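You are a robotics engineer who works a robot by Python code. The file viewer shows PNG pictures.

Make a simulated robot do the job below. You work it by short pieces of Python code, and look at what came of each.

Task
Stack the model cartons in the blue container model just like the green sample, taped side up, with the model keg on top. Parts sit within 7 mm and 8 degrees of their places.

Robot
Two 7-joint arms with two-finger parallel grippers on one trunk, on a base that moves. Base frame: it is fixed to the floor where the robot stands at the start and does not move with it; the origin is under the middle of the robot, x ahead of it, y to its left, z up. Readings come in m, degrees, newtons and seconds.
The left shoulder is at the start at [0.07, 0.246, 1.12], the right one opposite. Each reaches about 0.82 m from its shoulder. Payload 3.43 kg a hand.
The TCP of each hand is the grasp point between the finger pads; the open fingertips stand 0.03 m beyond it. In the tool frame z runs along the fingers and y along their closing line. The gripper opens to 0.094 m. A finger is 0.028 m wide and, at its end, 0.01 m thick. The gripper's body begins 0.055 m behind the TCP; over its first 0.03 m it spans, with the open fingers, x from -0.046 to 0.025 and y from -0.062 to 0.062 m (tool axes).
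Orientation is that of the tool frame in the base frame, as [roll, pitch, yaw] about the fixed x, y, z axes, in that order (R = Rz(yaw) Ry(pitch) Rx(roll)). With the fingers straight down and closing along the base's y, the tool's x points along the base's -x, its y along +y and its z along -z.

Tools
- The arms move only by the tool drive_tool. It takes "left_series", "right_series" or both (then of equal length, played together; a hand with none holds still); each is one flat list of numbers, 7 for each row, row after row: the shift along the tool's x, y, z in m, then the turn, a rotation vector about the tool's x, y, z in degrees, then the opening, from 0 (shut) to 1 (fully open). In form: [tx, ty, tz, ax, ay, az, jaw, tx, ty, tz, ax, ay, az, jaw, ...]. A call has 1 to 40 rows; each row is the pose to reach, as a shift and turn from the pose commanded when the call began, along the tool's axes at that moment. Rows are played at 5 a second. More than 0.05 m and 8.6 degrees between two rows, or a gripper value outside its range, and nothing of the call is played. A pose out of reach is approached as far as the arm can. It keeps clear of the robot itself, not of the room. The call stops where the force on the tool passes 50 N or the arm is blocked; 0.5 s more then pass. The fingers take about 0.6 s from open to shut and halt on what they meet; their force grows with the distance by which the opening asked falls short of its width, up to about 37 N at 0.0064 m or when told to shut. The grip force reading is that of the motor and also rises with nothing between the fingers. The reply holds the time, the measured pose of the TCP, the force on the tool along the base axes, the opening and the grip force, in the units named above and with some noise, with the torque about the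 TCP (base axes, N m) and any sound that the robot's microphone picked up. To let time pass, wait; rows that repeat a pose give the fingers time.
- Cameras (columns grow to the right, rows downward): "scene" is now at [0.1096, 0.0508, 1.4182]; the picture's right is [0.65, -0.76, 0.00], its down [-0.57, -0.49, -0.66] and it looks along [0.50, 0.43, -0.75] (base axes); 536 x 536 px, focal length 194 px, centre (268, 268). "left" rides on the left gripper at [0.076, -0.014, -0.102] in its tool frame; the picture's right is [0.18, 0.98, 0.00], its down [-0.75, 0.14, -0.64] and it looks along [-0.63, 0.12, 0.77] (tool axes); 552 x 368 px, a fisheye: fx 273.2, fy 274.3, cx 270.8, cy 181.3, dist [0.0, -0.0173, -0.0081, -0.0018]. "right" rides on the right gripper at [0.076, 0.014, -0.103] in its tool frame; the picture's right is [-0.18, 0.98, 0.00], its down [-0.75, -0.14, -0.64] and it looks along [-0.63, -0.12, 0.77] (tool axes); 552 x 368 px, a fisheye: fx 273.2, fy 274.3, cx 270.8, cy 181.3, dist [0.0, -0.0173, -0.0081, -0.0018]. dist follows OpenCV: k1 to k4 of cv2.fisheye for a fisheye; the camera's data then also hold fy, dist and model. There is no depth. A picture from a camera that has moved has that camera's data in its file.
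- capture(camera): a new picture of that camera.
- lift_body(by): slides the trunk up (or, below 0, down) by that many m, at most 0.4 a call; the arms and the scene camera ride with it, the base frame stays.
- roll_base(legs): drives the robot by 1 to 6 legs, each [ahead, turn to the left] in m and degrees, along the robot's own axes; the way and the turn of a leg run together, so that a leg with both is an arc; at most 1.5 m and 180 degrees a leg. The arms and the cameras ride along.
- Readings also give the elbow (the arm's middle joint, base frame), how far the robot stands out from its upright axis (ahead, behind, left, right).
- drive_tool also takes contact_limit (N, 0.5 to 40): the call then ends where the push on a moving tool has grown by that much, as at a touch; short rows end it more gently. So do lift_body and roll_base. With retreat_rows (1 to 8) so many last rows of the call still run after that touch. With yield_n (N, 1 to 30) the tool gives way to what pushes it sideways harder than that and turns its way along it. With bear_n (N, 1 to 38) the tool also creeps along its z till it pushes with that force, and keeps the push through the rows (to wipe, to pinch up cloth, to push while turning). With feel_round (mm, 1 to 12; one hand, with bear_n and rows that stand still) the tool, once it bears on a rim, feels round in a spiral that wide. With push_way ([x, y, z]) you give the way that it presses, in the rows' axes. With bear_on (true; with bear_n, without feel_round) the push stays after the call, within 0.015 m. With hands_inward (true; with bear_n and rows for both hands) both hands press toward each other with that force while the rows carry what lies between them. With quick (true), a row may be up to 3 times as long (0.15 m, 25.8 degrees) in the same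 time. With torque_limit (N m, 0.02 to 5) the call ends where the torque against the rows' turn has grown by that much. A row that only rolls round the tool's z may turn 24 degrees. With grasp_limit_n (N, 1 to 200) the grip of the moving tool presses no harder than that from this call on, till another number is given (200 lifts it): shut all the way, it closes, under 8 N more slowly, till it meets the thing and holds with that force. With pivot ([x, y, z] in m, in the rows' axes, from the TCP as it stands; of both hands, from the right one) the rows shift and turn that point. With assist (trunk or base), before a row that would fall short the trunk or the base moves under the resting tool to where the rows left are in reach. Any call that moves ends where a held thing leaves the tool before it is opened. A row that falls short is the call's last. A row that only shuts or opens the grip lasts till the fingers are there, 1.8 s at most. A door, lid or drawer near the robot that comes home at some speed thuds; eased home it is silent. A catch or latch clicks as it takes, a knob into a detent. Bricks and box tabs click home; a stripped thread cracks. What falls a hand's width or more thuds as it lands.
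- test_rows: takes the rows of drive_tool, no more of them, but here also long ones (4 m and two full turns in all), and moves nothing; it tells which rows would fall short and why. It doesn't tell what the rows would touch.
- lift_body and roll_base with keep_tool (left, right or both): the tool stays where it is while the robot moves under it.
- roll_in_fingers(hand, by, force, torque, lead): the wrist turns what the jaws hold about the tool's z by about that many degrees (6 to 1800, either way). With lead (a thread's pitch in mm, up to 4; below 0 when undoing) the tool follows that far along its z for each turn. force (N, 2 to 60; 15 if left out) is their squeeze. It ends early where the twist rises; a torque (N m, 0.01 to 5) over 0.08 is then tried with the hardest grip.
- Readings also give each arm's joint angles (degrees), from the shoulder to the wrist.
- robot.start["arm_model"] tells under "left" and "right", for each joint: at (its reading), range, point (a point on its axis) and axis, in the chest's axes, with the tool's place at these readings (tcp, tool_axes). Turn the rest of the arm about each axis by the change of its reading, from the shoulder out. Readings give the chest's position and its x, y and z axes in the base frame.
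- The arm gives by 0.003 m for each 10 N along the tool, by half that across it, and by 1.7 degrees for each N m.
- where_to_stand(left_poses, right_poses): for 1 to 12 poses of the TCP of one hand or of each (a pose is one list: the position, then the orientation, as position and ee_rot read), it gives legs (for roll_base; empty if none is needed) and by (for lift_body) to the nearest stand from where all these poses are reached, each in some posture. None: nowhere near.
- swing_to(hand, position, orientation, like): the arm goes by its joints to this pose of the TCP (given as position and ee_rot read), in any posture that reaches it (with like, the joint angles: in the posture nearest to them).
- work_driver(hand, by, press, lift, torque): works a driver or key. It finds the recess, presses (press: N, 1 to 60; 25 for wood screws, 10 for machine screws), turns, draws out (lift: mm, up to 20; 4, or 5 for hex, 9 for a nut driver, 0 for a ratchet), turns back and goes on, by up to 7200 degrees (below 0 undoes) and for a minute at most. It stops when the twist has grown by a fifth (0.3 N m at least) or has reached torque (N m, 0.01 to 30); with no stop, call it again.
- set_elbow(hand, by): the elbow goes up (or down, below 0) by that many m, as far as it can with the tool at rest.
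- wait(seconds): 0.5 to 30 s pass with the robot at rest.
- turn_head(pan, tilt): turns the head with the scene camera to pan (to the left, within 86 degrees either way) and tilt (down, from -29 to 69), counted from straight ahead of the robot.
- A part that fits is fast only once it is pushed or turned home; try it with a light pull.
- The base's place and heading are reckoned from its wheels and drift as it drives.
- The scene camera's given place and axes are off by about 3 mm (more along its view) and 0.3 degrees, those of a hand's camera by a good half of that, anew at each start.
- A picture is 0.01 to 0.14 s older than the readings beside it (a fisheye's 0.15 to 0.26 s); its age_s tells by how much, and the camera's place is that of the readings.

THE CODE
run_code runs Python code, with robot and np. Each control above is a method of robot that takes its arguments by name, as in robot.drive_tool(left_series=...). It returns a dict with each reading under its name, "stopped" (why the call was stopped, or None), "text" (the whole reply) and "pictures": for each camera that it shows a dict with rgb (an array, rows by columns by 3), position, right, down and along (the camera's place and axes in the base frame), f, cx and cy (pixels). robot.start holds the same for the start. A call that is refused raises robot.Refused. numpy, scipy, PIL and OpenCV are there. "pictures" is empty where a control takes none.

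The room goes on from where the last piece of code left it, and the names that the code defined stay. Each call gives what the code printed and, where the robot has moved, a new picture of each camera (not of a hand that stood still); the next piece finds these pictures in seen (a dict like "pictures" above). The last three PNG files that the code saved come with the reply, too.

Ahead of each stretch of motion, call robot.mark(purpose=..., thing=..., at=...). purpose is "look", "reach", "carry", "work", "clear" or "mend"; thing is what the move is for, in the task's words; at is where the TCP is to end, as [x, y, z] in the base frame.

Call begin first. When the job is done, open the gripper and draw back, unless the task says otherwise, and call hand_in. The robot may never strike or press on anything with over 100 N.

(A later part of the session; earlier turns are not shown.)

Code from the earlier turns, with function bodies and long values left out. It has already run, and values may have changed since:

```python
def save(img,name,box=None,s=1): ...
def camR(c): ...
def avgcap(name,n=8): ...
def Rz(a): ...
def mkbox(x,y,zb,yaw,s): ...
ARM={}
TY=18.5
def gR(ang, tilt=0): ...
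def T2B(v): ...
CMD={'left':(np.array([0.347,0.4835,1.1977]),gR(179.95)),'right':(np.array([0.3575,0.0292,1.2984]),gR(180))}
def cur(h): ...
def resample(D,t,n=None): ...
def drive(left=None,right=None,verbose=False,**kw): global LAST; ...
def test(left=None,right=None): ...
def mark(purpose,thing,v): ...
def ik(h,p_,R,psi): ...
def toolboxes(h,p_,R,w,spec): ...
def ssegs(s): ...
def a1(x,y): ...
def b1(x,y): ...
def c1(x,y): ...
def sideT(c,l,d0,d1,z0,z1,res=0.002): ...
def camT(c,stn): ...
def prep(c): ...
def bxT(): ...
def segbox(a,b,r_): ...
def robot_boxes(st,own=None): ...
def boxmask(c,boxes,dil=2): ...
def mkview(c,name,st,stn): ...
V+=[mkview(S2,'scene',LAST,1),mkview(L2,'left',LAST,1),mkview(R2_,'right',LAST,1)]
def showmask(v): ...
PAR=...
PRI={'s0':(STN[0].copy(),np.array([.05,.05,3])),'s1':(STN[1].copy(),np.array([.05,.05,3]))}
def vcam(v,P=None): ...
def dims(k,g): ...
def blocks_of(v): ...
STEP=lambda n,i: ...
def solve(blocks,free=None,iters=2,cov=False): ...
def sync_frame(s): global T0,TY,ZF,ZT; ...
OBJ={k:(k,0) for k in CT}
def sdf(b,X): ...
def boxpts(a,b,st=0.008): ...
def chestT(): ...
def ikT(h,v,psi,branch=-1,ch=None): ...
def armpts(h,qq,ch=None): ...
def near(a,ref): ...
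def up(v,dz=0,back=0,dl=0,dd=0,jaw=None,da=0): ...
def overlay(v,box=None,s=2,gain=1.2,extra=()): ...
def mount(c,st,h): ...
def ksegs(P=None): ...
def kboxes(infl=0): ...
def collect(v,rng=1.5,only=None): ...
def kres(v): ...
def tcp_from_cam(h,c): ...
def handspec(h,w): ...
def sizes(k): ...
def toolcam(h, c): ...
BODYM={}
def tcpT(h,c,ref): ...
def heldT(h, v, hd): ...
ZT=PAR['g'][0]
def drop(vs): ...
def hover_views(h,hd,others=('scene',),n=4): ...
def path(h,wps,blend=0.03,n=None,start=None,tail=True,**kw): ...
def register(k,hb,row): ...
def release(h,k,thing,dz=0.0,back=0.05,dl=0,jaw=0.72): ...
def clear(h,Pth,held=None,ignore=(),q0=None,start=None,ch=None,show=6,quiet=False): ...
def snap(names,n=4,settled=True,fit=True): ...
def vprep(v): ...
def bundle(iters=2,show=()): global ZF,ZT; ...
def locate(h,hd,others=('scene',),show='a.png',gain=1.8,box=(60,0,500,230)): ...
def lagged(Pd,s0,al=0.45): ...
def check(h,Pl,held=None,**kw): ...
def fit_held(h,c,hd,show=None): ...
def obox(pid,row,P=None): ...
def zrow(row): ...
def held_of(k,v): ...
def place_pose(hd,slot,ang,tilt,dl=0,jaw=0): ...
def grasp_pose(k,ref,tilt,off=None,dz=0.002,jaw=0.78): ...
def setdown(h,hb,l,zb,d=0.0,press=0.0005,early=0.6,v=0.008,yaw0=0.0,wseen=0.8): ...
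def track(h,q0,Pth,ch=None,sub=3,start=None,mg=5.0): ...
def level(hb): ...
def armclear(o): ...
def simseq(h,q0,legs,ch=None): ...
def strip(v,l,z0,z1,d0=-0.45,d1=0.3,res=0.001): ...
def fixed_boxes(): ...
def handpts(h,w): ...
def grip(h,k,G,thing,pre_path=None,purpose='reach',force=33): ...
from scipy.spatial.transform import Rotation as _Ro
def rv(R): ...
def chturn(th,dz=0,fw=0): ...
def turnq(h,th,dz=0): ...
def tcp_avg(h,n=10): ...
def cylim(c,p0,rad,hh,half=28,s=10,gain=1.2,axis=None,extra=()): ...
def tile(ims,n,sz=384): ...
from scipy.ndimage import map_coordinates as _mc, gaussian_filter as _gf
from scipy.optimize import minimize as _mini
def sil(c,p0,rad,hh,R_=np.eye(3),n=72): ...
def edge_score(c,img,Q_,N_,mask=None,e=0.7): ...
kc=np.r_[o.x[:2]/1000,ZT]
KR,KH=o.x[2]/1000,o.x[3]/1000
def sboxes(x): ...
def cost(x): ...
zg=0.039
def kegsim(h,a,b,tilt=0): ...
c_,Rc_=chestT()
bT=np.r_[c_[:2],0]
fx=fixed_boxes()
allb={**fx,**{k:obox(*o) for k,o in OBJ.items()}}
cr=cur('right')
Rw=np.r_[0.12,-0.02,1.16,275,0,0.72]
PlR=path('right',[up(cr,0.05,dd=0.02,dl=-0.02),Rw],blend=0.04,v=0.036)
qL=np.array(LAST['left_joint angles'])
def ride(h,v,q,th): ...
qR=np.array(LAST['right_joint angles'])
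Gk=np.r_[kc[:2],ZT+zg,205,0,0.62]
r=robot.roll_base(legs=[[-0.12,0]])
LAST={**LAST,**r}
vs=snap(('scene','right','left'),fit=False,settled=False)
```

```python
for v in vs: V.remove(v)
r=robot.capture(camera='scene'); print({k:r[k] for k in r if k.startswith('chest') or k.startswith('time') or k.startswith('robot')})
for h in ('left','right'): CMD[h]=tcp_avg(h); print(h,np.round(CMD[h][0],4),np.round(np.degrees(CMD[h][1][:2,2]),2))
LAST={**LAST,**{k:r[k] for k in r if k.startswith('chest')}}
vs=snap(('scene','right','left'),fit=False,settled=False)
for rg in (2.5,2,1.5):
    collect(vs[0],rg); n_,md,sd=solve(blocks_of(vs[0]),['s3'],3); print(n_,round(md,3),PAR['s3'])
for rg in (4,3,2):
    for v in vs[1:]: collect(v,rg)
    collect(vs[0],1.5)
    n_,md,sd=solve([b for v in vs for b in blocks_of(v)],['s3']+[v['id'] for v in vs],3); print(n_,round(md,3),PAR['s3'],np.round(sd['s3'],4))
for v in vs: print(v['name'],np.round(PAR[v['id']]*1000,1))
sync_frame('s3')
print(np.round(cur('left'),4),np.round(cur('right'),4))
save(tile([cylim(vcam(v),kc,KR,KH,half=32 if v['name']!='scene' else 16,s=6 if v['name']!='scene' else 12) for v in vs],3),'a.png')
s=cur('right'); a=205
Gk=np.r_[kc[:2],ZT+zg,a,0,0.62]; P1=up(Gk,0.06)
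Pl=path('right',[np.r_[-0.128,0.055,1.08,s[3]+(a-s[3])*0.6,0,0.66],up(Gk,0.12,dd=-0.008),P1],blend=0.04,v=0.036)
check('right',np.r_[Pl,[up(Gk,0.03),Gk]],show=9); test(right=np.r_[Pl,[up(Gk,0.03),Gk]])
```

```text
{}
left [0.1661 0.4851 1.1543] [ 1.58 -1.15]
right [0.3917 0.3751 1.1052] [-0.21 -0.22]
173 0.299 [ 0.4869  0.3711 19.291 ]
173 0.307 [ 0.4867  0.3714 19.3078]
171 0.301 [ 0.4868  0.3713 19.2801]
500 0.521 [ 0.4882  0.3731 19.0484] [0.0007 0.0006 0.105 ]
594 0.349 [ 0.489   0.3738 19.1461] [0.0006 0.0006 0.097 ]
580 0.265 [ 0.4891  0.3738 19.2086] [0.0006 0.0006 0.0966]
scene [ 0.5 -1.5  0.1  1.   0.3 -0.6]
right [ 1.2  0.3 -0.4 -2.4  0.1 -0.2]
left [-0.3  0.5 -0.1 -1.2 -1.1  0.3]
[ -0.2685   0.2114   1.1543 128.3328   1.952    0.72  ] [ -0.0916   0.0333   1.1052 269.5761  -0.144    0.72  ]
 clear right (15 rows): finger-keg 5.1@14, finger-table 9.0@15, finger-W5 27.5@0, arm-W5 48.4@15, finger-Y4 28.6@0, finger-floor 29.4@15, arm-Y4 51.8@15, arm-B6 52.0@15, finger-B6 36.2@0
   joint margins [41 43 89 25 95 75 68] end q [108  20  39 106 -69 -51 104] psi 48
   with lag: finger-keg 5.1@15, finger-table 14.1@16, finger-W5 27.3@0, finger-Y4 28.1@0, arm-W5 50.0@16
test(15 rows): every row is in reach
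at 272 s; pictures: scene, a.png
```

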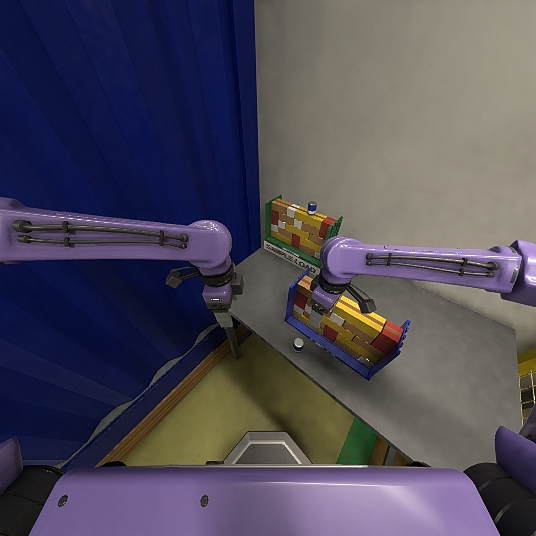

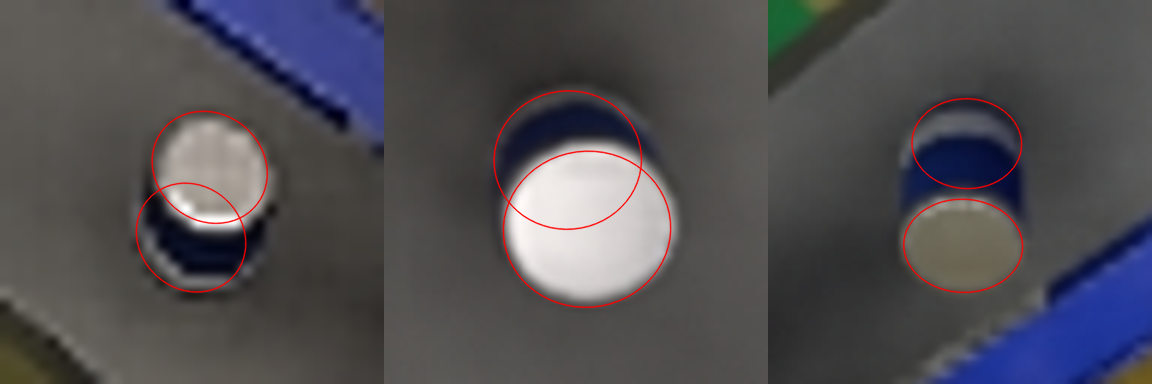

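```python
for v in vs: V.remove(v)
s=cur('right'); s[4]=0; s[2]=1.1049; CMD['right']=T2B(s); PAR['s3']=np.array([0.4877,0.3715,19.2]); sync_frame('s3'); s=cur('right')
Pl=path('right',[np.r_[-0.128,0.055,1.08,s[3]+(a-s[3])*0.6,0,0.66],up(Gk,0.12,dd=-0.008),P1],blend=0.04,v=0.036)
mark('reach','model keg',Gk)
r=drive(right=Pl)
for h in ('left','right'):
    p_,R_=tcp_avg(h); print(h,'measured minus cmd mm',np.round((p_-CMD[h][0])*1000,1),np.round(np.degrees(rv(R_@CMD[h][1].T)),2))
print(LAST['chest position'],LAST['chest axes'])
vs=snap(('scene','right','left'),fit=False,settled=False)
for rg in (2.5,2,1.5):
    collect(vs[0],rg); n_,md,sd=solve(blocks_of(vs[0]),['s3'],3); print(n_,round(md,3),PAR['s3'])
for rg in (4,3,2):
    for v in vs[1:]: collect(v,rg)
    collect(vs[0],1.5)
    n_,md,sd=solve([b for v in vs for b in blocks_of(v)],['s3']+[v['id'] for v in vs],3); print(n_,round(md,3),PAR['s3'],np.round(sd['s3'],4))
for v in vs: print(v['name'],np.round(PAR[v['id']]*1000,1))
sync_frame('s3'); print(np.round(cur('right'),4))
save(tile([cylim(vcam(v),kc,KR,KH,half=48 if v['name']!='scene' else 16,s=4 if v['name']!='scene' else 12) for v in vs],3),'a.png')
save(overlay(vs[1],(0,0,552,368),2,1.3),'b.png')
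```

```text
Traceback (most recent call last):
  File "code152", line 1, in <module>
    for v in vs: V.remove(v)
                 ~~~~~~~~^^^
ValueError: The truth value of an array with more than one element is ambiguous. Use a.any() or a.all()
at 272 s; pictures: none, as the robot has not moved
```

```python
V[:]=[v for v in V if v['stn']!=3]
s=cur('right'); s[4]=0; s[2]=1.1049; CMD['right']=T2B(s); PAR['s3']=np.array([0.4877,0.3715,19.2]); sync_frame('s3'); s=cur('right')
Pl=path('right',[np.r_[-0.128,0.055,1.08,s[3]+(a-s[3])*0.6,0,0.66],up(Gk,0.12,dd=-0.008),P1],blend=0.04,v=0.036)
mark('reach','model keg',Gk)
r=drive(right=Pl)
for h in ('left','right'):
    p_,R_=tcp_avg(h); print(h,'measured minus cmd mm',np.round((p_-CMD[h][0])*1000,1),np.round(np.degrees(rv(R_@CMD[h][1].T)),2))
print(LAST['chest position'],LAST['chest axes'])
vs=snap(('scene','right','left'),fit=False,settled=False)
for rg in (2.5,2,1.5):
    collect(vs[0],rg); n_,md,sd=solve(blocks_of(vs[0]),['s3'],3); print(n_,round(md,3),PAR['s3'])
for rg in (4,3,2):
    for v in vs[1:]: collect(v,rg)
    collect(vs[0],1.5)
    n_,md,sd=solve([b for v in vs for b in blocks_of(v)],['s3']+[v['id'] for v in vs],3); print(n_,round(md,3),PAR['s3'],np.round(sd['s3'],4))
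for v in vs: print(v['name'],np.round(PAR[v['id']]*1000,1))
sync_frame('s3'); print(np.round(cur('right'),4))
save(tile([cylim(vcam(v),kc,KR,KH,half=48 if v['name']!='scene' else 16,s=4 if v['name']!='scene' else 12) for v in vs],3),'a.png')
save(overlay(vs[1],(0,0,552,368),2,1.3),'b.png')
```

```text
t 275.3 stopped: None {}
  right T [ -0.124    0.067    0.947  204.7995  -0.3   ] cmd [ -0.1186   0.0678   0.9468 205.       0.       0.62  ] w 0.0586 gf 0.0 F [0.8, 0.2, 0.0] 
    q [116.2, 23.4, 41.7, 112.1, -61.7, -56.3, 102.9] psi 50 elbowT [-0.047 -0.179  1.356]
left measured minus cmd mm [-2.9 -3.4  0.4] [ 0.16 -0.08 -0.07]
right measured minus cmd mm [-4.2 -3.1  0. ] [-0.25  0.35 -0.27]
[0.0378, 0.0853, 1.2529] [[0.5164, 0.8564, -0.0003], [-0.8564, 0.5164, 0.0], [0.0001, 0.0002, 1.0]]
71 0.288 [ 0.4857  0.3711 19.8326]
70 0.279 [ 0.4851  0.3711 20.0935]
70 0.266 [ 0.485   0.3711 20.1215]
418 0.367 [ 0.486   0.3701 19.6807] [0.0007 0.0006 0.1269]
431 0.303 [ 0.4862  0.3699 19.6024] [0.0007 0.0006 0.1255]
435 0.225 [ 0.4861  0.3699 19.5907] [0.0007 0.0006 0.1244]
scene [ 0.2  0.3 -0.3 -0.3  0.2  0.1]
right [ 0.3  0.9 -1.4 -2.  -1.7 -2. ]
left [ 0.4  0.3 -0.  -0.9  0.9 -0.1]
[ -0.1161   0.0696   0.9468 204.6093   0.       0.62  ]
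at 275 s; pictures: scene, right, left, a.png, b.png
```

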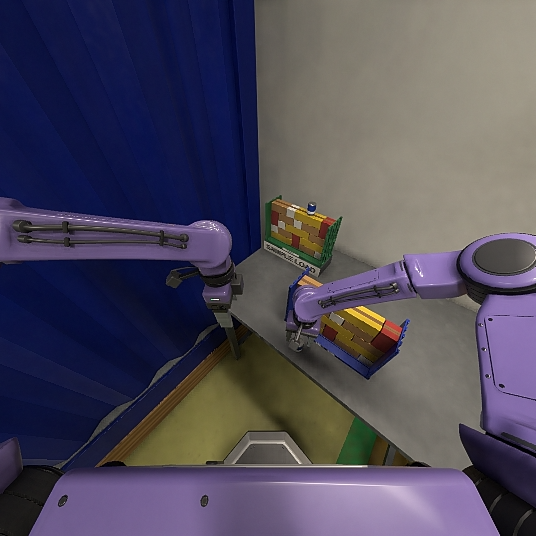

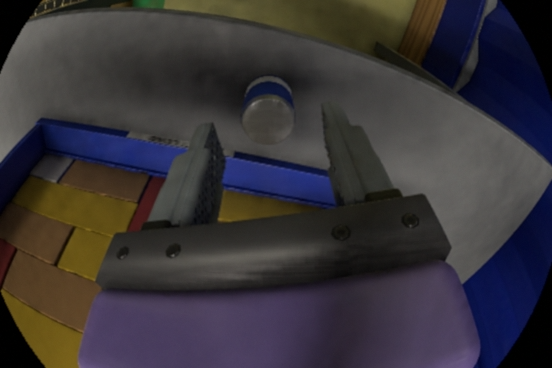

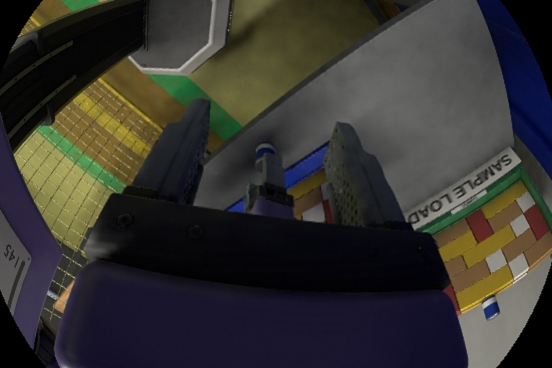

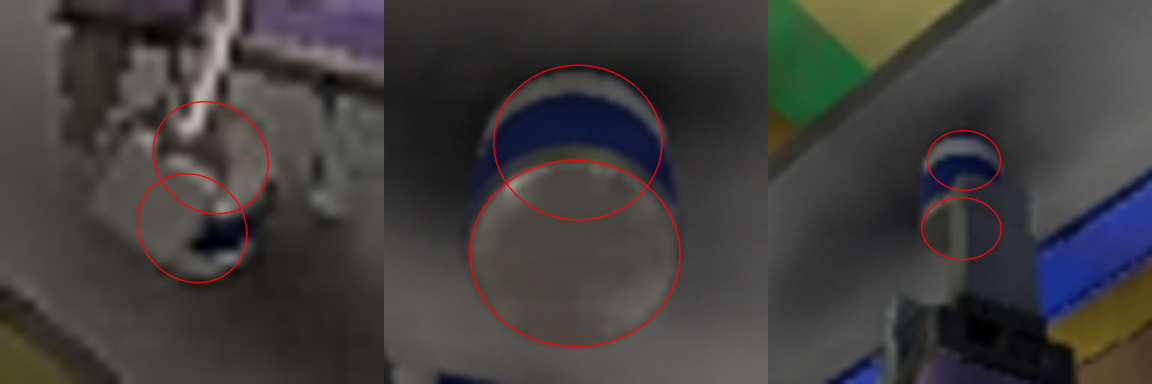

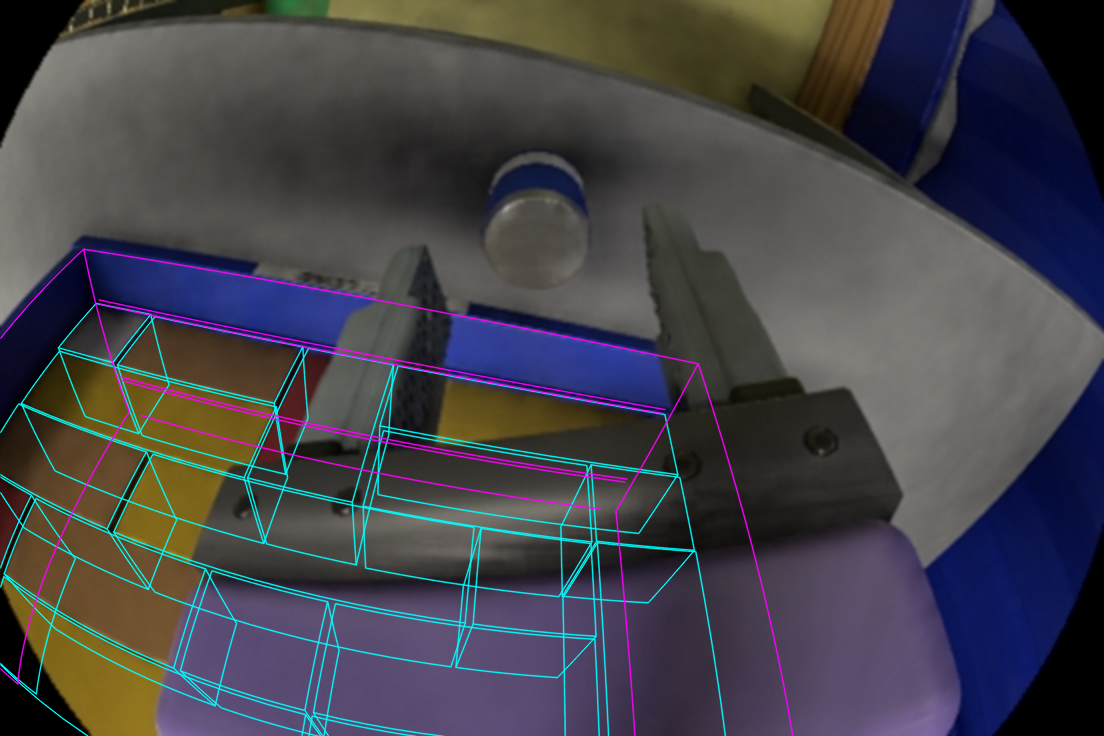

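```python
for h in ('left','right'): CMD[h]=tcp_avg(h,12)
def toolT(h,v):
    c=vcam(v); tc=toolcam(h,v['cam']); R_=camR(c)@camR(tc).T; return np.array(c['position'])-R_@tc['position'],R_
pT,RT=toolT('right',vs[1]); print('tool by vision',np.round(pT,4),'z axis deg',np.round(np.degrees(RT[:2,2]),2),'cmd',np.round(cur('right'),4),'cmd z axis',np.round(np.degrees((Rz(-TY)@CMD['right'][1])[:2,2]),2))
v=vs[1]; CS=[(vcam(v),_gf(np.asarray(v['cam']['rgb'],float),(0.6,0.6,0)),None)]
def cost(x): return -sum(edge_score(c,im,*sil(c,np.r_[x[:2]/1000,ZT],0.0168,KH),m) for c,im,m in CS)
x0=kc[:2]*1000; o=_mini(cost,x0,method='Nelder-Mead',options=dict(initial_simplex=np.r_[[x0],x0+np.eye(2)*0.8],xatol=0.02,fatol=1e-4)); print(o.x,x0)
kv=np.r_[o.x/1000,ZT]
save(cylim(vcam(v),kv,0.0168,KH,half=48,s=8,gain=1.8),'a.png')
```

```text
tool by vision [-0.121   0.0681  0.9486] z axis deg [-0.27 -0.23] cmd [ -0.1211   0.0681   0.9468 204.3382  -0.4289   0.62  ] cmd z axis [-0.42 -0.12]
[-117.5667   67.7346] [-118.5599   67.7577]
at 275 s; pictures: a.png
```

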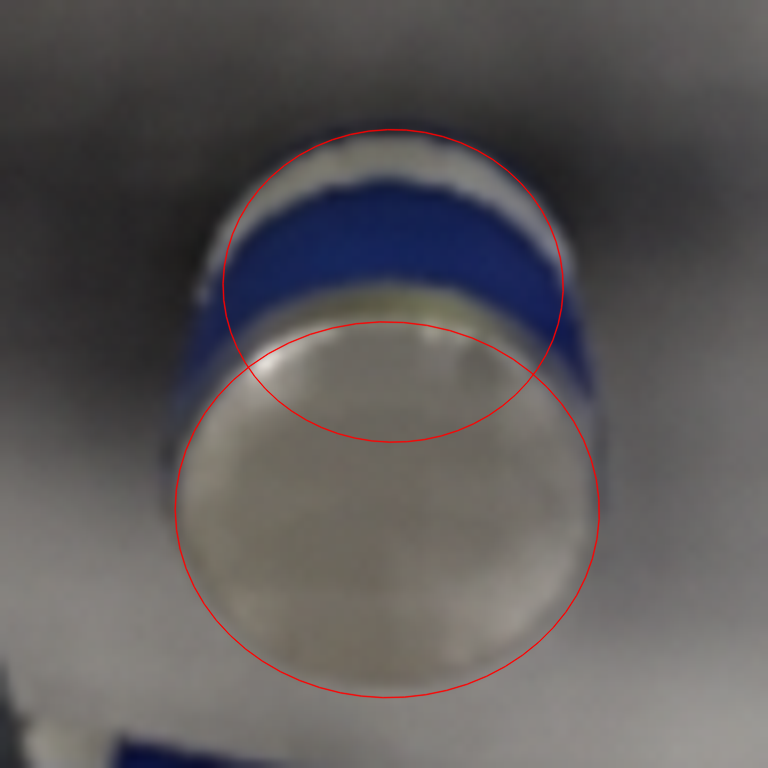

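```python
Gk=np.r_[-0.1184,0.0678,ZT+0.038,204.4,0,0.62]
Pl=path('right',[up(Gk,0.03),Gk],blend=0.01,v=0.025,tail=False); Pl=np.r_[Pl,[up(Gk,jaw=0)]]
mark('reach','model keg',Gk)
r=drive(right=Pl,grasp_limit_n=28)
cH=prep(avgcap('right',4)); tc=toolcam('right',cH)
# keg in the tool frame
Rt=np.diag([1.,-1,-1])
def kegfit(cH,x0,sg=(1.5,0.5,1.0,1.0,1.0)):
    tc=toolcam('right',cH); im=_gf(np.asarray(cH['rgb'],float),(0.6,0.6,0)); 
    def pose(x): return np.array([x[0],x[1],x[2]])/1000,_Ro.from_euler('xy',x[3:5],degrees=True).as_matrix()@Rt
    def cost(x):
        p0,R_=pose(x); return -edge_score(tc,im,*sil(tc,p0,0.0172,KH,R_),BODYM['right'])+0.01*np.sum(((x-x0)/np.array(sg))**2)
    o=_mini(cost,x0,method='Nelder-Mead',options=dict(initial_simplex=np.r_[[x0],x0+np.eye(5)*0.6],xatol=0.02,fatol=1e-4)); return o.x,pose(o.x),tc
xk,(p0,Rk),tc=kegfit(cH,np.array([0,0,38.,0,0])); print(np.round(xk,2))
save(cylim(tc,p0,0.0172,KH,half=75,s=6,gain=1.8,axis=Rk),'a.png')
```

```text
t 277.8 stopped: None {}
  right T [ -0.1178   0.0683   0.8873 204.6093   0.3   ] cmd [ -0.1184   0.0678   0.8858 204.4      0.       0.    ] w 0.0333 gf 25.7 F [0.2, 1.1, -0.7] 
    q [108.7, 19.5, 38.3, 107.1, -69.6, -49.5, 103.7] psi 48 elbowT [-0.049 -0.155  1.321]
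[-1.31 -0.11 39.63  0.17 -0.9 ]
at 278 s; pictures: scene, right, a.png
```

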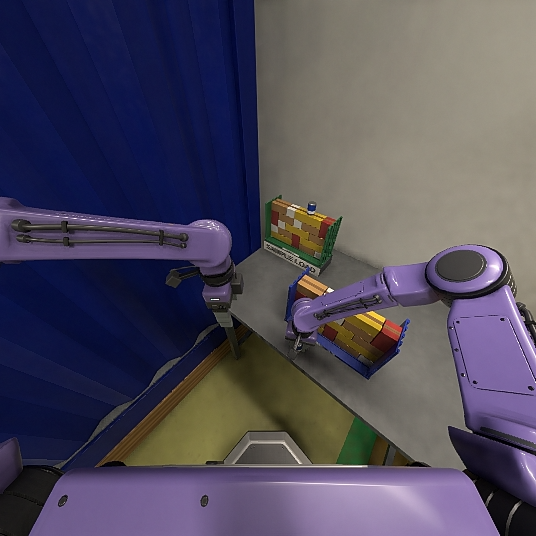

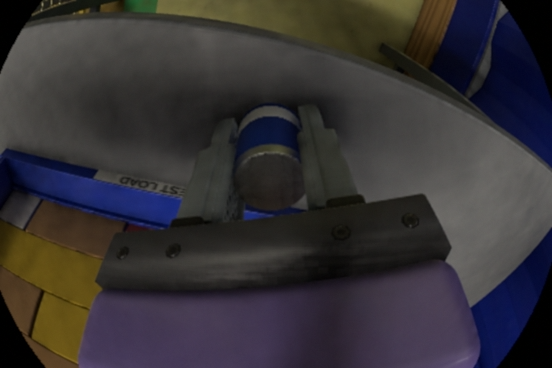

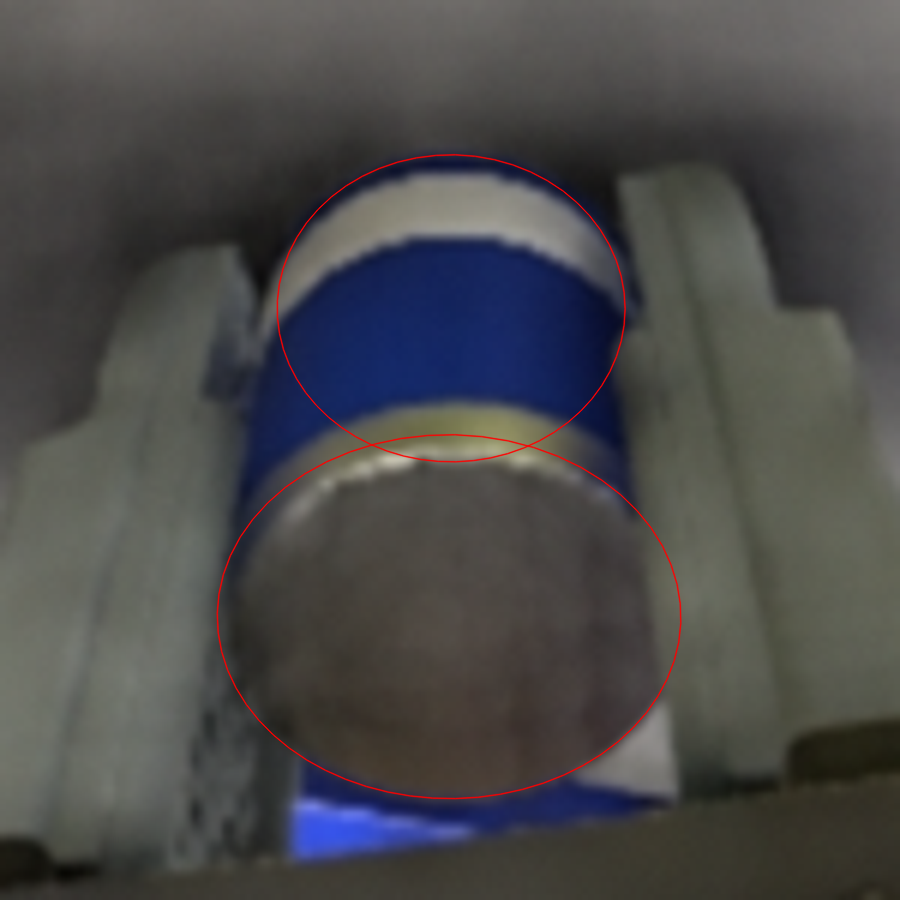

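```python
KEG=None; kin=np.array([-0.0007,0,0.0385])   # the keg's foot in the tool frame
b=212; Qk=np.r_[np.array([0.0002,-0.0452,zrow(6)])-gR(b,0)@kin,b,0,0]; Hk=up(Qk,0.016); c0=cur('right')
Pl=path('right',[up(c0,0.16,dd=-0.004),np.r_[-0.105,0.045,1.15,207,0,0],np.r_[-0.012,-0.034,1.15,b,0,0],Hk],blend=0.04,v=0.036,acc=0.3)
check('right',Pl); t=test(right=Pl)
bx={k:obox(*o) for k,o in OBJ.items()}; th=np.linspace(0,2*np.pi,24)
def kegclear(P_): return min(min(sdf(b_,v_[:3]+(kin+np.c_[.018*np.cos(th),.018*np.sin(th),0*th])@gR(v_[3],v_[4]).T).min() for b_ in bx.values()) for v_ in P_)
Pd=resample(np.r_[[c0],Pl],np.arange(len(Pl)+1),2*len(Pl)); kcl=min(kegclear(Pd),kegclear(lagged(Pd,c0))); print('keg clearance',kcl)
if 'every row is in reach' in t and kcl>0.012:
    mark('carry','model keg',Qk)
    r=drive(right=Pl)
    vs=snap(('right','scene','left'),fit=False)
    xk,(p0,Rk),tc=kegfit(vs[0]['cam'],np.array([-0.7,0,38.5,0,0])); print('keg in hand',np.round(xk,2))
    pT,RT=toolT('right',vs[0]); kb=dict(c=pT+RT@(p0+Rk[:,2]*KH/2),R=RT@Rk,s=np.array([.04,.04,KH+.004]))
    for v in vs: v['extra']=[kb]
    for rg in (4,2.5,2):
        collect(vs[0],rg); collect(vs[1],1.5); collect(vs[2],rg); n_,md,sd=solve([b_ for v in vs for b_ in blocks_of(v)],['s3']+[v['id'] for v in vs],3)
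    print(n_,md,PAR['s3'])
    pT,RT=toolT('right',vs[0]); foot=pT+RT@p0; print('tool by vision',np.round(pT,4),'foot',np.round(foot,4),'axis deg',np.round(np.degrees((RT@Rk)[:2,2]),2))
    save(overlay(vs[0],(60,0,500,260),2.8,1.3),'a.png')
    save(tile([cylim(vcam(v),foot,0.0172,KH,half=70 if v['name']=='right' else 22,s=4 if v['name']=='right' else 12,axis=RT@Rk,extra=[bx['Y4']]) for v in vs],3,450),'b.png')
```

```text
clear right (17 rows): finger-table 12.7@0, finger-Y4 25.8@17, arm-W5 49.6@0, arm-B6 52.7@0, arm-Y4 52.9@0, finger-floor 42.2@0
   joint margins [25 42 99 27 95 71 68] end q [142  58  39 116 -42 -91  79] psi 66
   with lag: finger-table 10.7@0, finger-Y4 26.1@18, arm-W5 48.9@0, arm-B6 52.2@0, arm-Y4 52.3@0
test(17 rows): every row is in reach
keg clearance 0.017268226958085196
t 281.6 stopped: None {}
  right T [ -0.0006  -0.0448   1.1145 212.3102   0.5   ] cmd [ -0.0004  -0.0456   1.115  212.       0.       0.    ] w 0.0333 gf 25.8 F [-0.1, -0.2, -0.7] 
    q [142.6, 58.0, 38.9, 116.8, -42.1, -90.8, 78.3] psi 66 elbowT [-0.065 -0.369  1.372]
keg in hand [-0.65 -0.74 39.32  0.42 -0.56]
1025 0.21956995568018814 [ 0.4863  0.3696 19.2597]
tool by vision [ 0.0002 -0.0449  1.1168] foot [ 0.0012 -0.0451  1.0774] axis deg [-0.83 -0.17]
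at 282 s; pictures: scene, right, a.png, b.png
```

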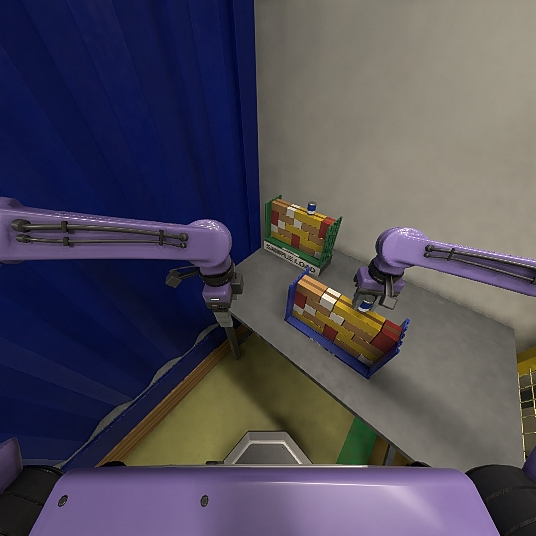

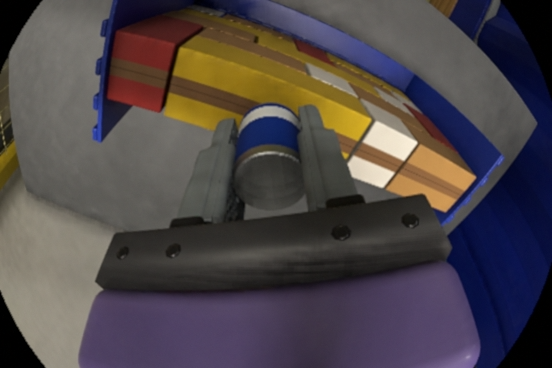

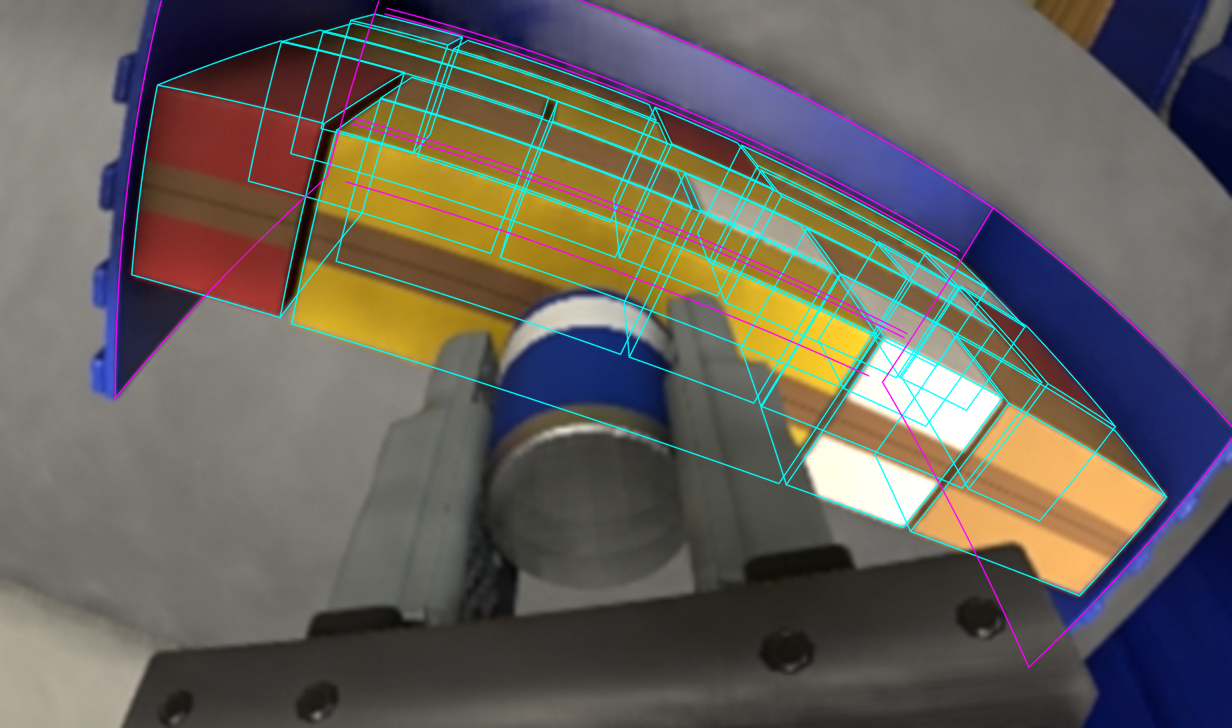

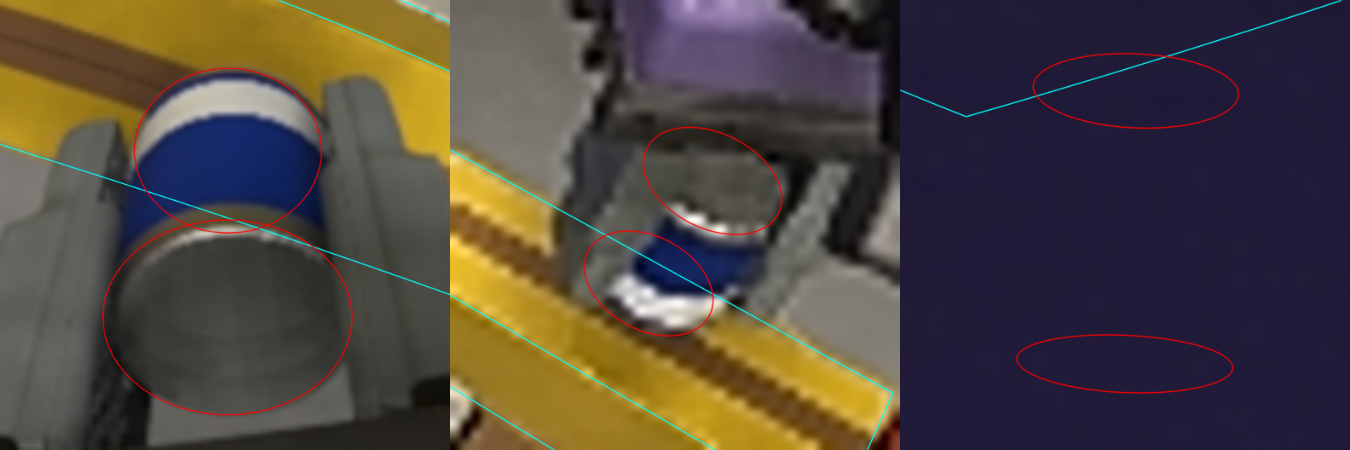

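```python
c0=cur('right'); Qk=up(c0,-0.0180,dd=-0.0008,dl=0.0)
Pl=path('right',[up(Qk,0.007),Qk],blend=0.003,v=0.007,acc=0.6)
mark('carry','model keg',Qk)
r=drive(right=Pl,contact_limit=5)
vs=snap(('right','scene'),fit=False)
xk,(p0,Rk),tc=kegfit(vs[0]['cam'],np.array([-0.7,0,38.8,0,0])); print('keg in hand',np.round(xk,2))
pT,RT=toolT('right',vs[0]); kb=dict(c=pT+RT@(p0+Rk[:,2]*KH/2),R=RT@Rk,s=np.array([.04,.04,KH+.004]))
for v in vs: v['extra']=[kb]
for rg in (4,2.5,2):
    collect(vs[0],rg); collect(vs[1],1.5); n_,md,sd=solve([b_ for v in vs for b_ in blocks_of(v)],[v['id'] for v in vs],3)
pT,RT=toolT('right',vs[0]); foot=pT+RT@p0; print(n_,md,'tool by vision',np.round(pT,4),'foot',np.round(foot,4),'axis deg',np.round(np.degrees((RT@Rk)[:2,2]),2),'zrow6',zrow(6))
save(tile([cylim(vcam(v),foot,0.0172,KH,half=70 if v['name']=='right' else 22,s=4 if v['name']=='right' else 12,axis=RT@Rk,extra=[bx['Y4']]) for v in vs],2,560),'b.png')
```

```text
t 283.0 stopped: None {}
  right T [ -0.0009  -0.0471   1.098  212.3102   0.5   ] cmd [ -0.0012  -0.0456   1.097  212.       0.       0.    ] w 0.0333 gf 24.8 F [0.3, 0.2, 0.4] 
    q [140.9, 58.1, 38.1, 117.5, -45.0, -87.9, 77.9] psi 66 elbowT [-0.061 -0.366  1.368]
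keg in hand [-1.32 -0.63 40.11 -0.09 -0.32]
1008 0.22076720437577307 tool by vision [-0.0008 -0.0457  1.0988] foot [ 0.0008 -0.0454  1.0587] axis deg [-0.4  -0.41] zrow6 1.06048451464459
at 283 s; pictures: scene, right, b.png
```

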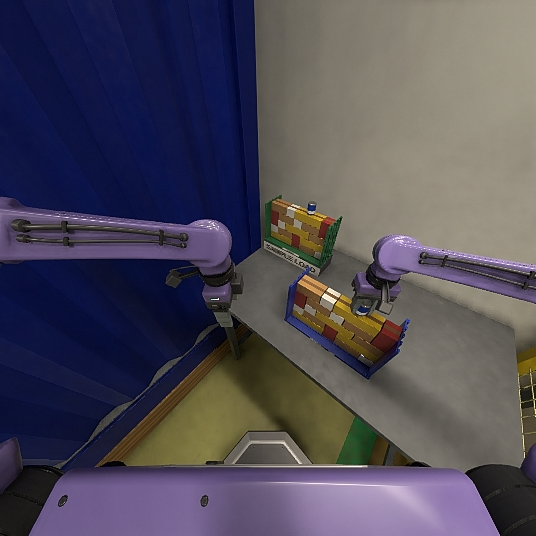

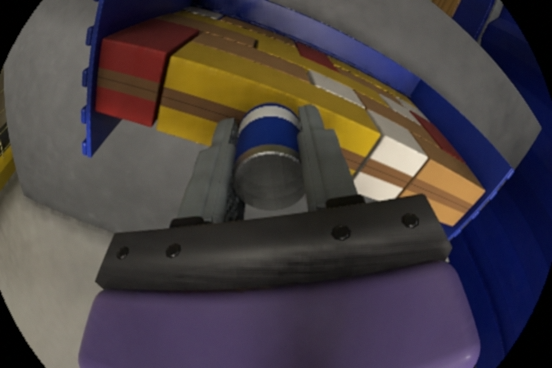

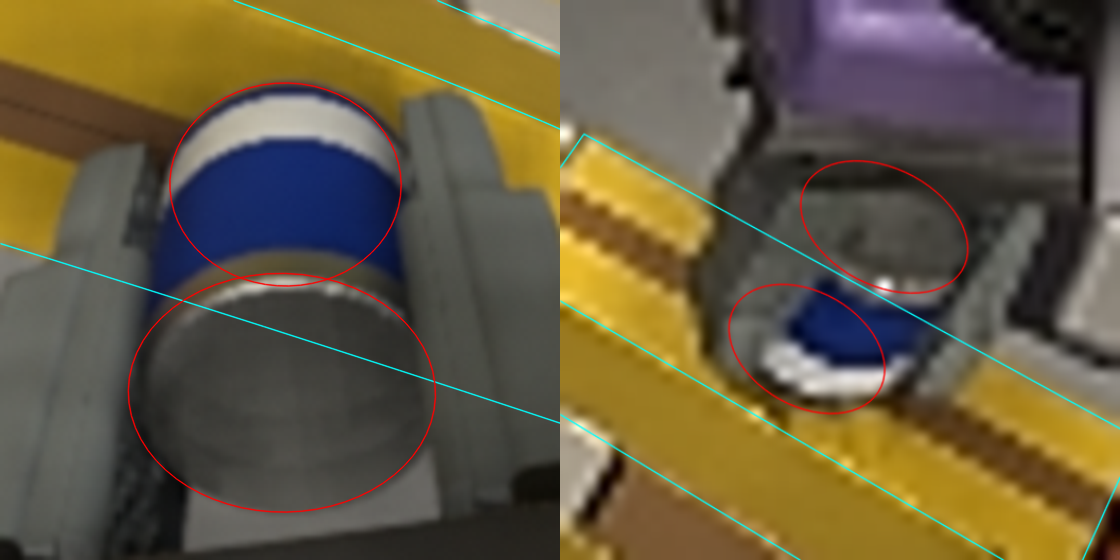

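```python
c0=cur('right'); o=up(c0,jaw=0.66); KEG=np.r_[foot[:2],zrow(6)+KH-0.003]
for e in ([-0.02,-0.05,1.23],[-0.08,-0.02,1.22],[0.04,-0.12,1.23],[-0.10,-0.06,1.21]):
    E=np.r_[e,212,0,0.66]; Pl=np.r_[[o],path('right',[up(o,0.075),E],start=o,blend=0.02,v=0.035)]
    print(e); check('right',Pl); test(right=Pl)
```

```text
[-0.02, -0.05, 1.23]
 clear right (9 rows): finger-keg -6.4@0, finger-Y4 7.8@0, finger-W5 27.2@1, finger-R3 28.0@1, body-keg 41.1@0, finger-B2 47.8@0
   joint margins [ 13  77 106  27 119  57  89] end q [ 157   54   41  113  -21 -107   83] psi 65
   with lag: finger-keg -12.0@0, finger-Y4 7.8@0, finger-W5 32.5@2, finger-R3 33.4@2, body-keg 41.1@0
test(9 rows): every row is in reach
[-0.08, -0.02, 1.22]
 clear right (10 rows): finger-keg -6.4@0, finger-Y4 7.8@0, finger-W5 27.2@1, finger-R3 28.0@1, body-keg 41.1@0, finger-B2 47.8@0
   joint margins [ 14  71 102  25 119  65  83] end q [156  48  45 119 -21 -99  89] psi 58
   with lag: finger-keg -12.0@0, finger-Y4 7.8@0, finger-W5 32.5@2, finger-R3 33.3@2, body-keg 41.1@0
test(10 rows): every row is in reach
[0.04, -0.12, 1.23]
 clear right (10 rows): finger-keg -6.4@0, finger-Y4 7.8@0, finger-W5 27.2@1, finger-R3 28.0@1, body-keg 41.1@0, finger-B2 47.8@0
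   joint margins [  8  79 107  27 119  46  93] end q [ 162   66   34  109  -24 -118   78] psi 76
   with lag: finger-keg -12.0@0, finger-Y4 7.8@0, finger-W5 32.6@2, finger-R3 33.4@2, body-keg 41.1@0
test(10 rows): every row is in reach
[-0.1, -0.06, 1.21]
 clear right (10 rows): finger-keg -6.4@0, finger-Y4 7.8@0, finger-W5 27.2@1, finger-R3 28.0@1, body-keg 41.1@0, finger-B2 47.8@0
   joint margins [  8  79 106  15 119  62  79] end q [ 162   56   41  129  -21 -102   93] psi 63
   with lag: finger-keg -12.0@0, finger-Y4 7.8@0, finger-W5 32.7@2, finger-R3 33.5@2, body-keg 41.1@0
test(10 rows): every row is in reach
at 283 s; pictures: scene
```

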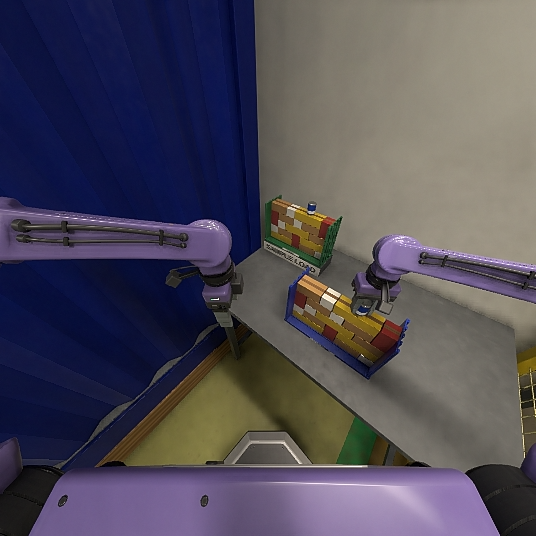

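```python
E=np.r_[-0.02,-0.05,1.245,212,0,0.66]; Pl=np.r_[[o],path('right',[up(o,0.075),E],start=o,blend=0.02,v=0.035)]
mark('clear','model keg',E)
r=drive(right=Pl)
kb=mkbox(0,-0.045,zrow(6),0,[.04,.04,.052])
vs=snap(('right','scene','left'),n=8,fit=False)
for v in vs:
    v['extra']=[kb]
    for rg in ((4,2.5,2) if v['name']!='scene' else (1.5,)): collect(v,rg); solve(blocks_of(v),[v['id']],2)
CS=[(vcam(v),_gf(np.asarray(v['cam']['rgb'],float),(0.5,0.5,0)),None) for v in vs[:2]]
def cost(x): return -sum(edge_score(c,im,*sil(c,np.r_[x[:2]/1000,zrow(6)-0.0005],0.0172,KH),m) for c,im,m in CS)
x0=np.array([0.5,-45.4]); o_=_mini(cost,x0,method='Nelder-Mead',options=dict(initial_simplex=np.r_[[x0],x0+np.eye(2)*1.0],xatol=0.02,fatol=1e-4)); print('keg centre mm',o_.x)
save(tile([cylim(vcam(v),np.r_[o_.x/1000,zrow(6)-0.0005],0.0172,KH,half=60 if v['name']=='right' else 22,s=5 if v['name']=='right' else 12,extra=[bx['Y4']]) for v in vs[:2]],2,560),'b.png')
save(vs[1]['cam']['rgb'],'a.png',(255,185,425,390),5.5)
save(overlay(vs[1],(275,255,425,390),7,1.2),'c.png')
```

```text
t 285.4 stopped: None {}
  right T [ -0.0198  -0.0512   1.2455 212.2114   0.6   ] cmd [ -0.02   -0.05    1.245 212.      0.      0.66 ] w 0.0623 gf 0.0 F [-0.1, -0.7, 0.6] 
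    q [155.3, 55.5, 45.1, 112.0, -19.9, -110.9, 86.0] psi 68 elbowT [-0.091 -0.38   1.411]
keg centre mm [ -1.6448 -45.7469]
at 285 s; pictures: scene, right, b.png, a.png, c.png
```

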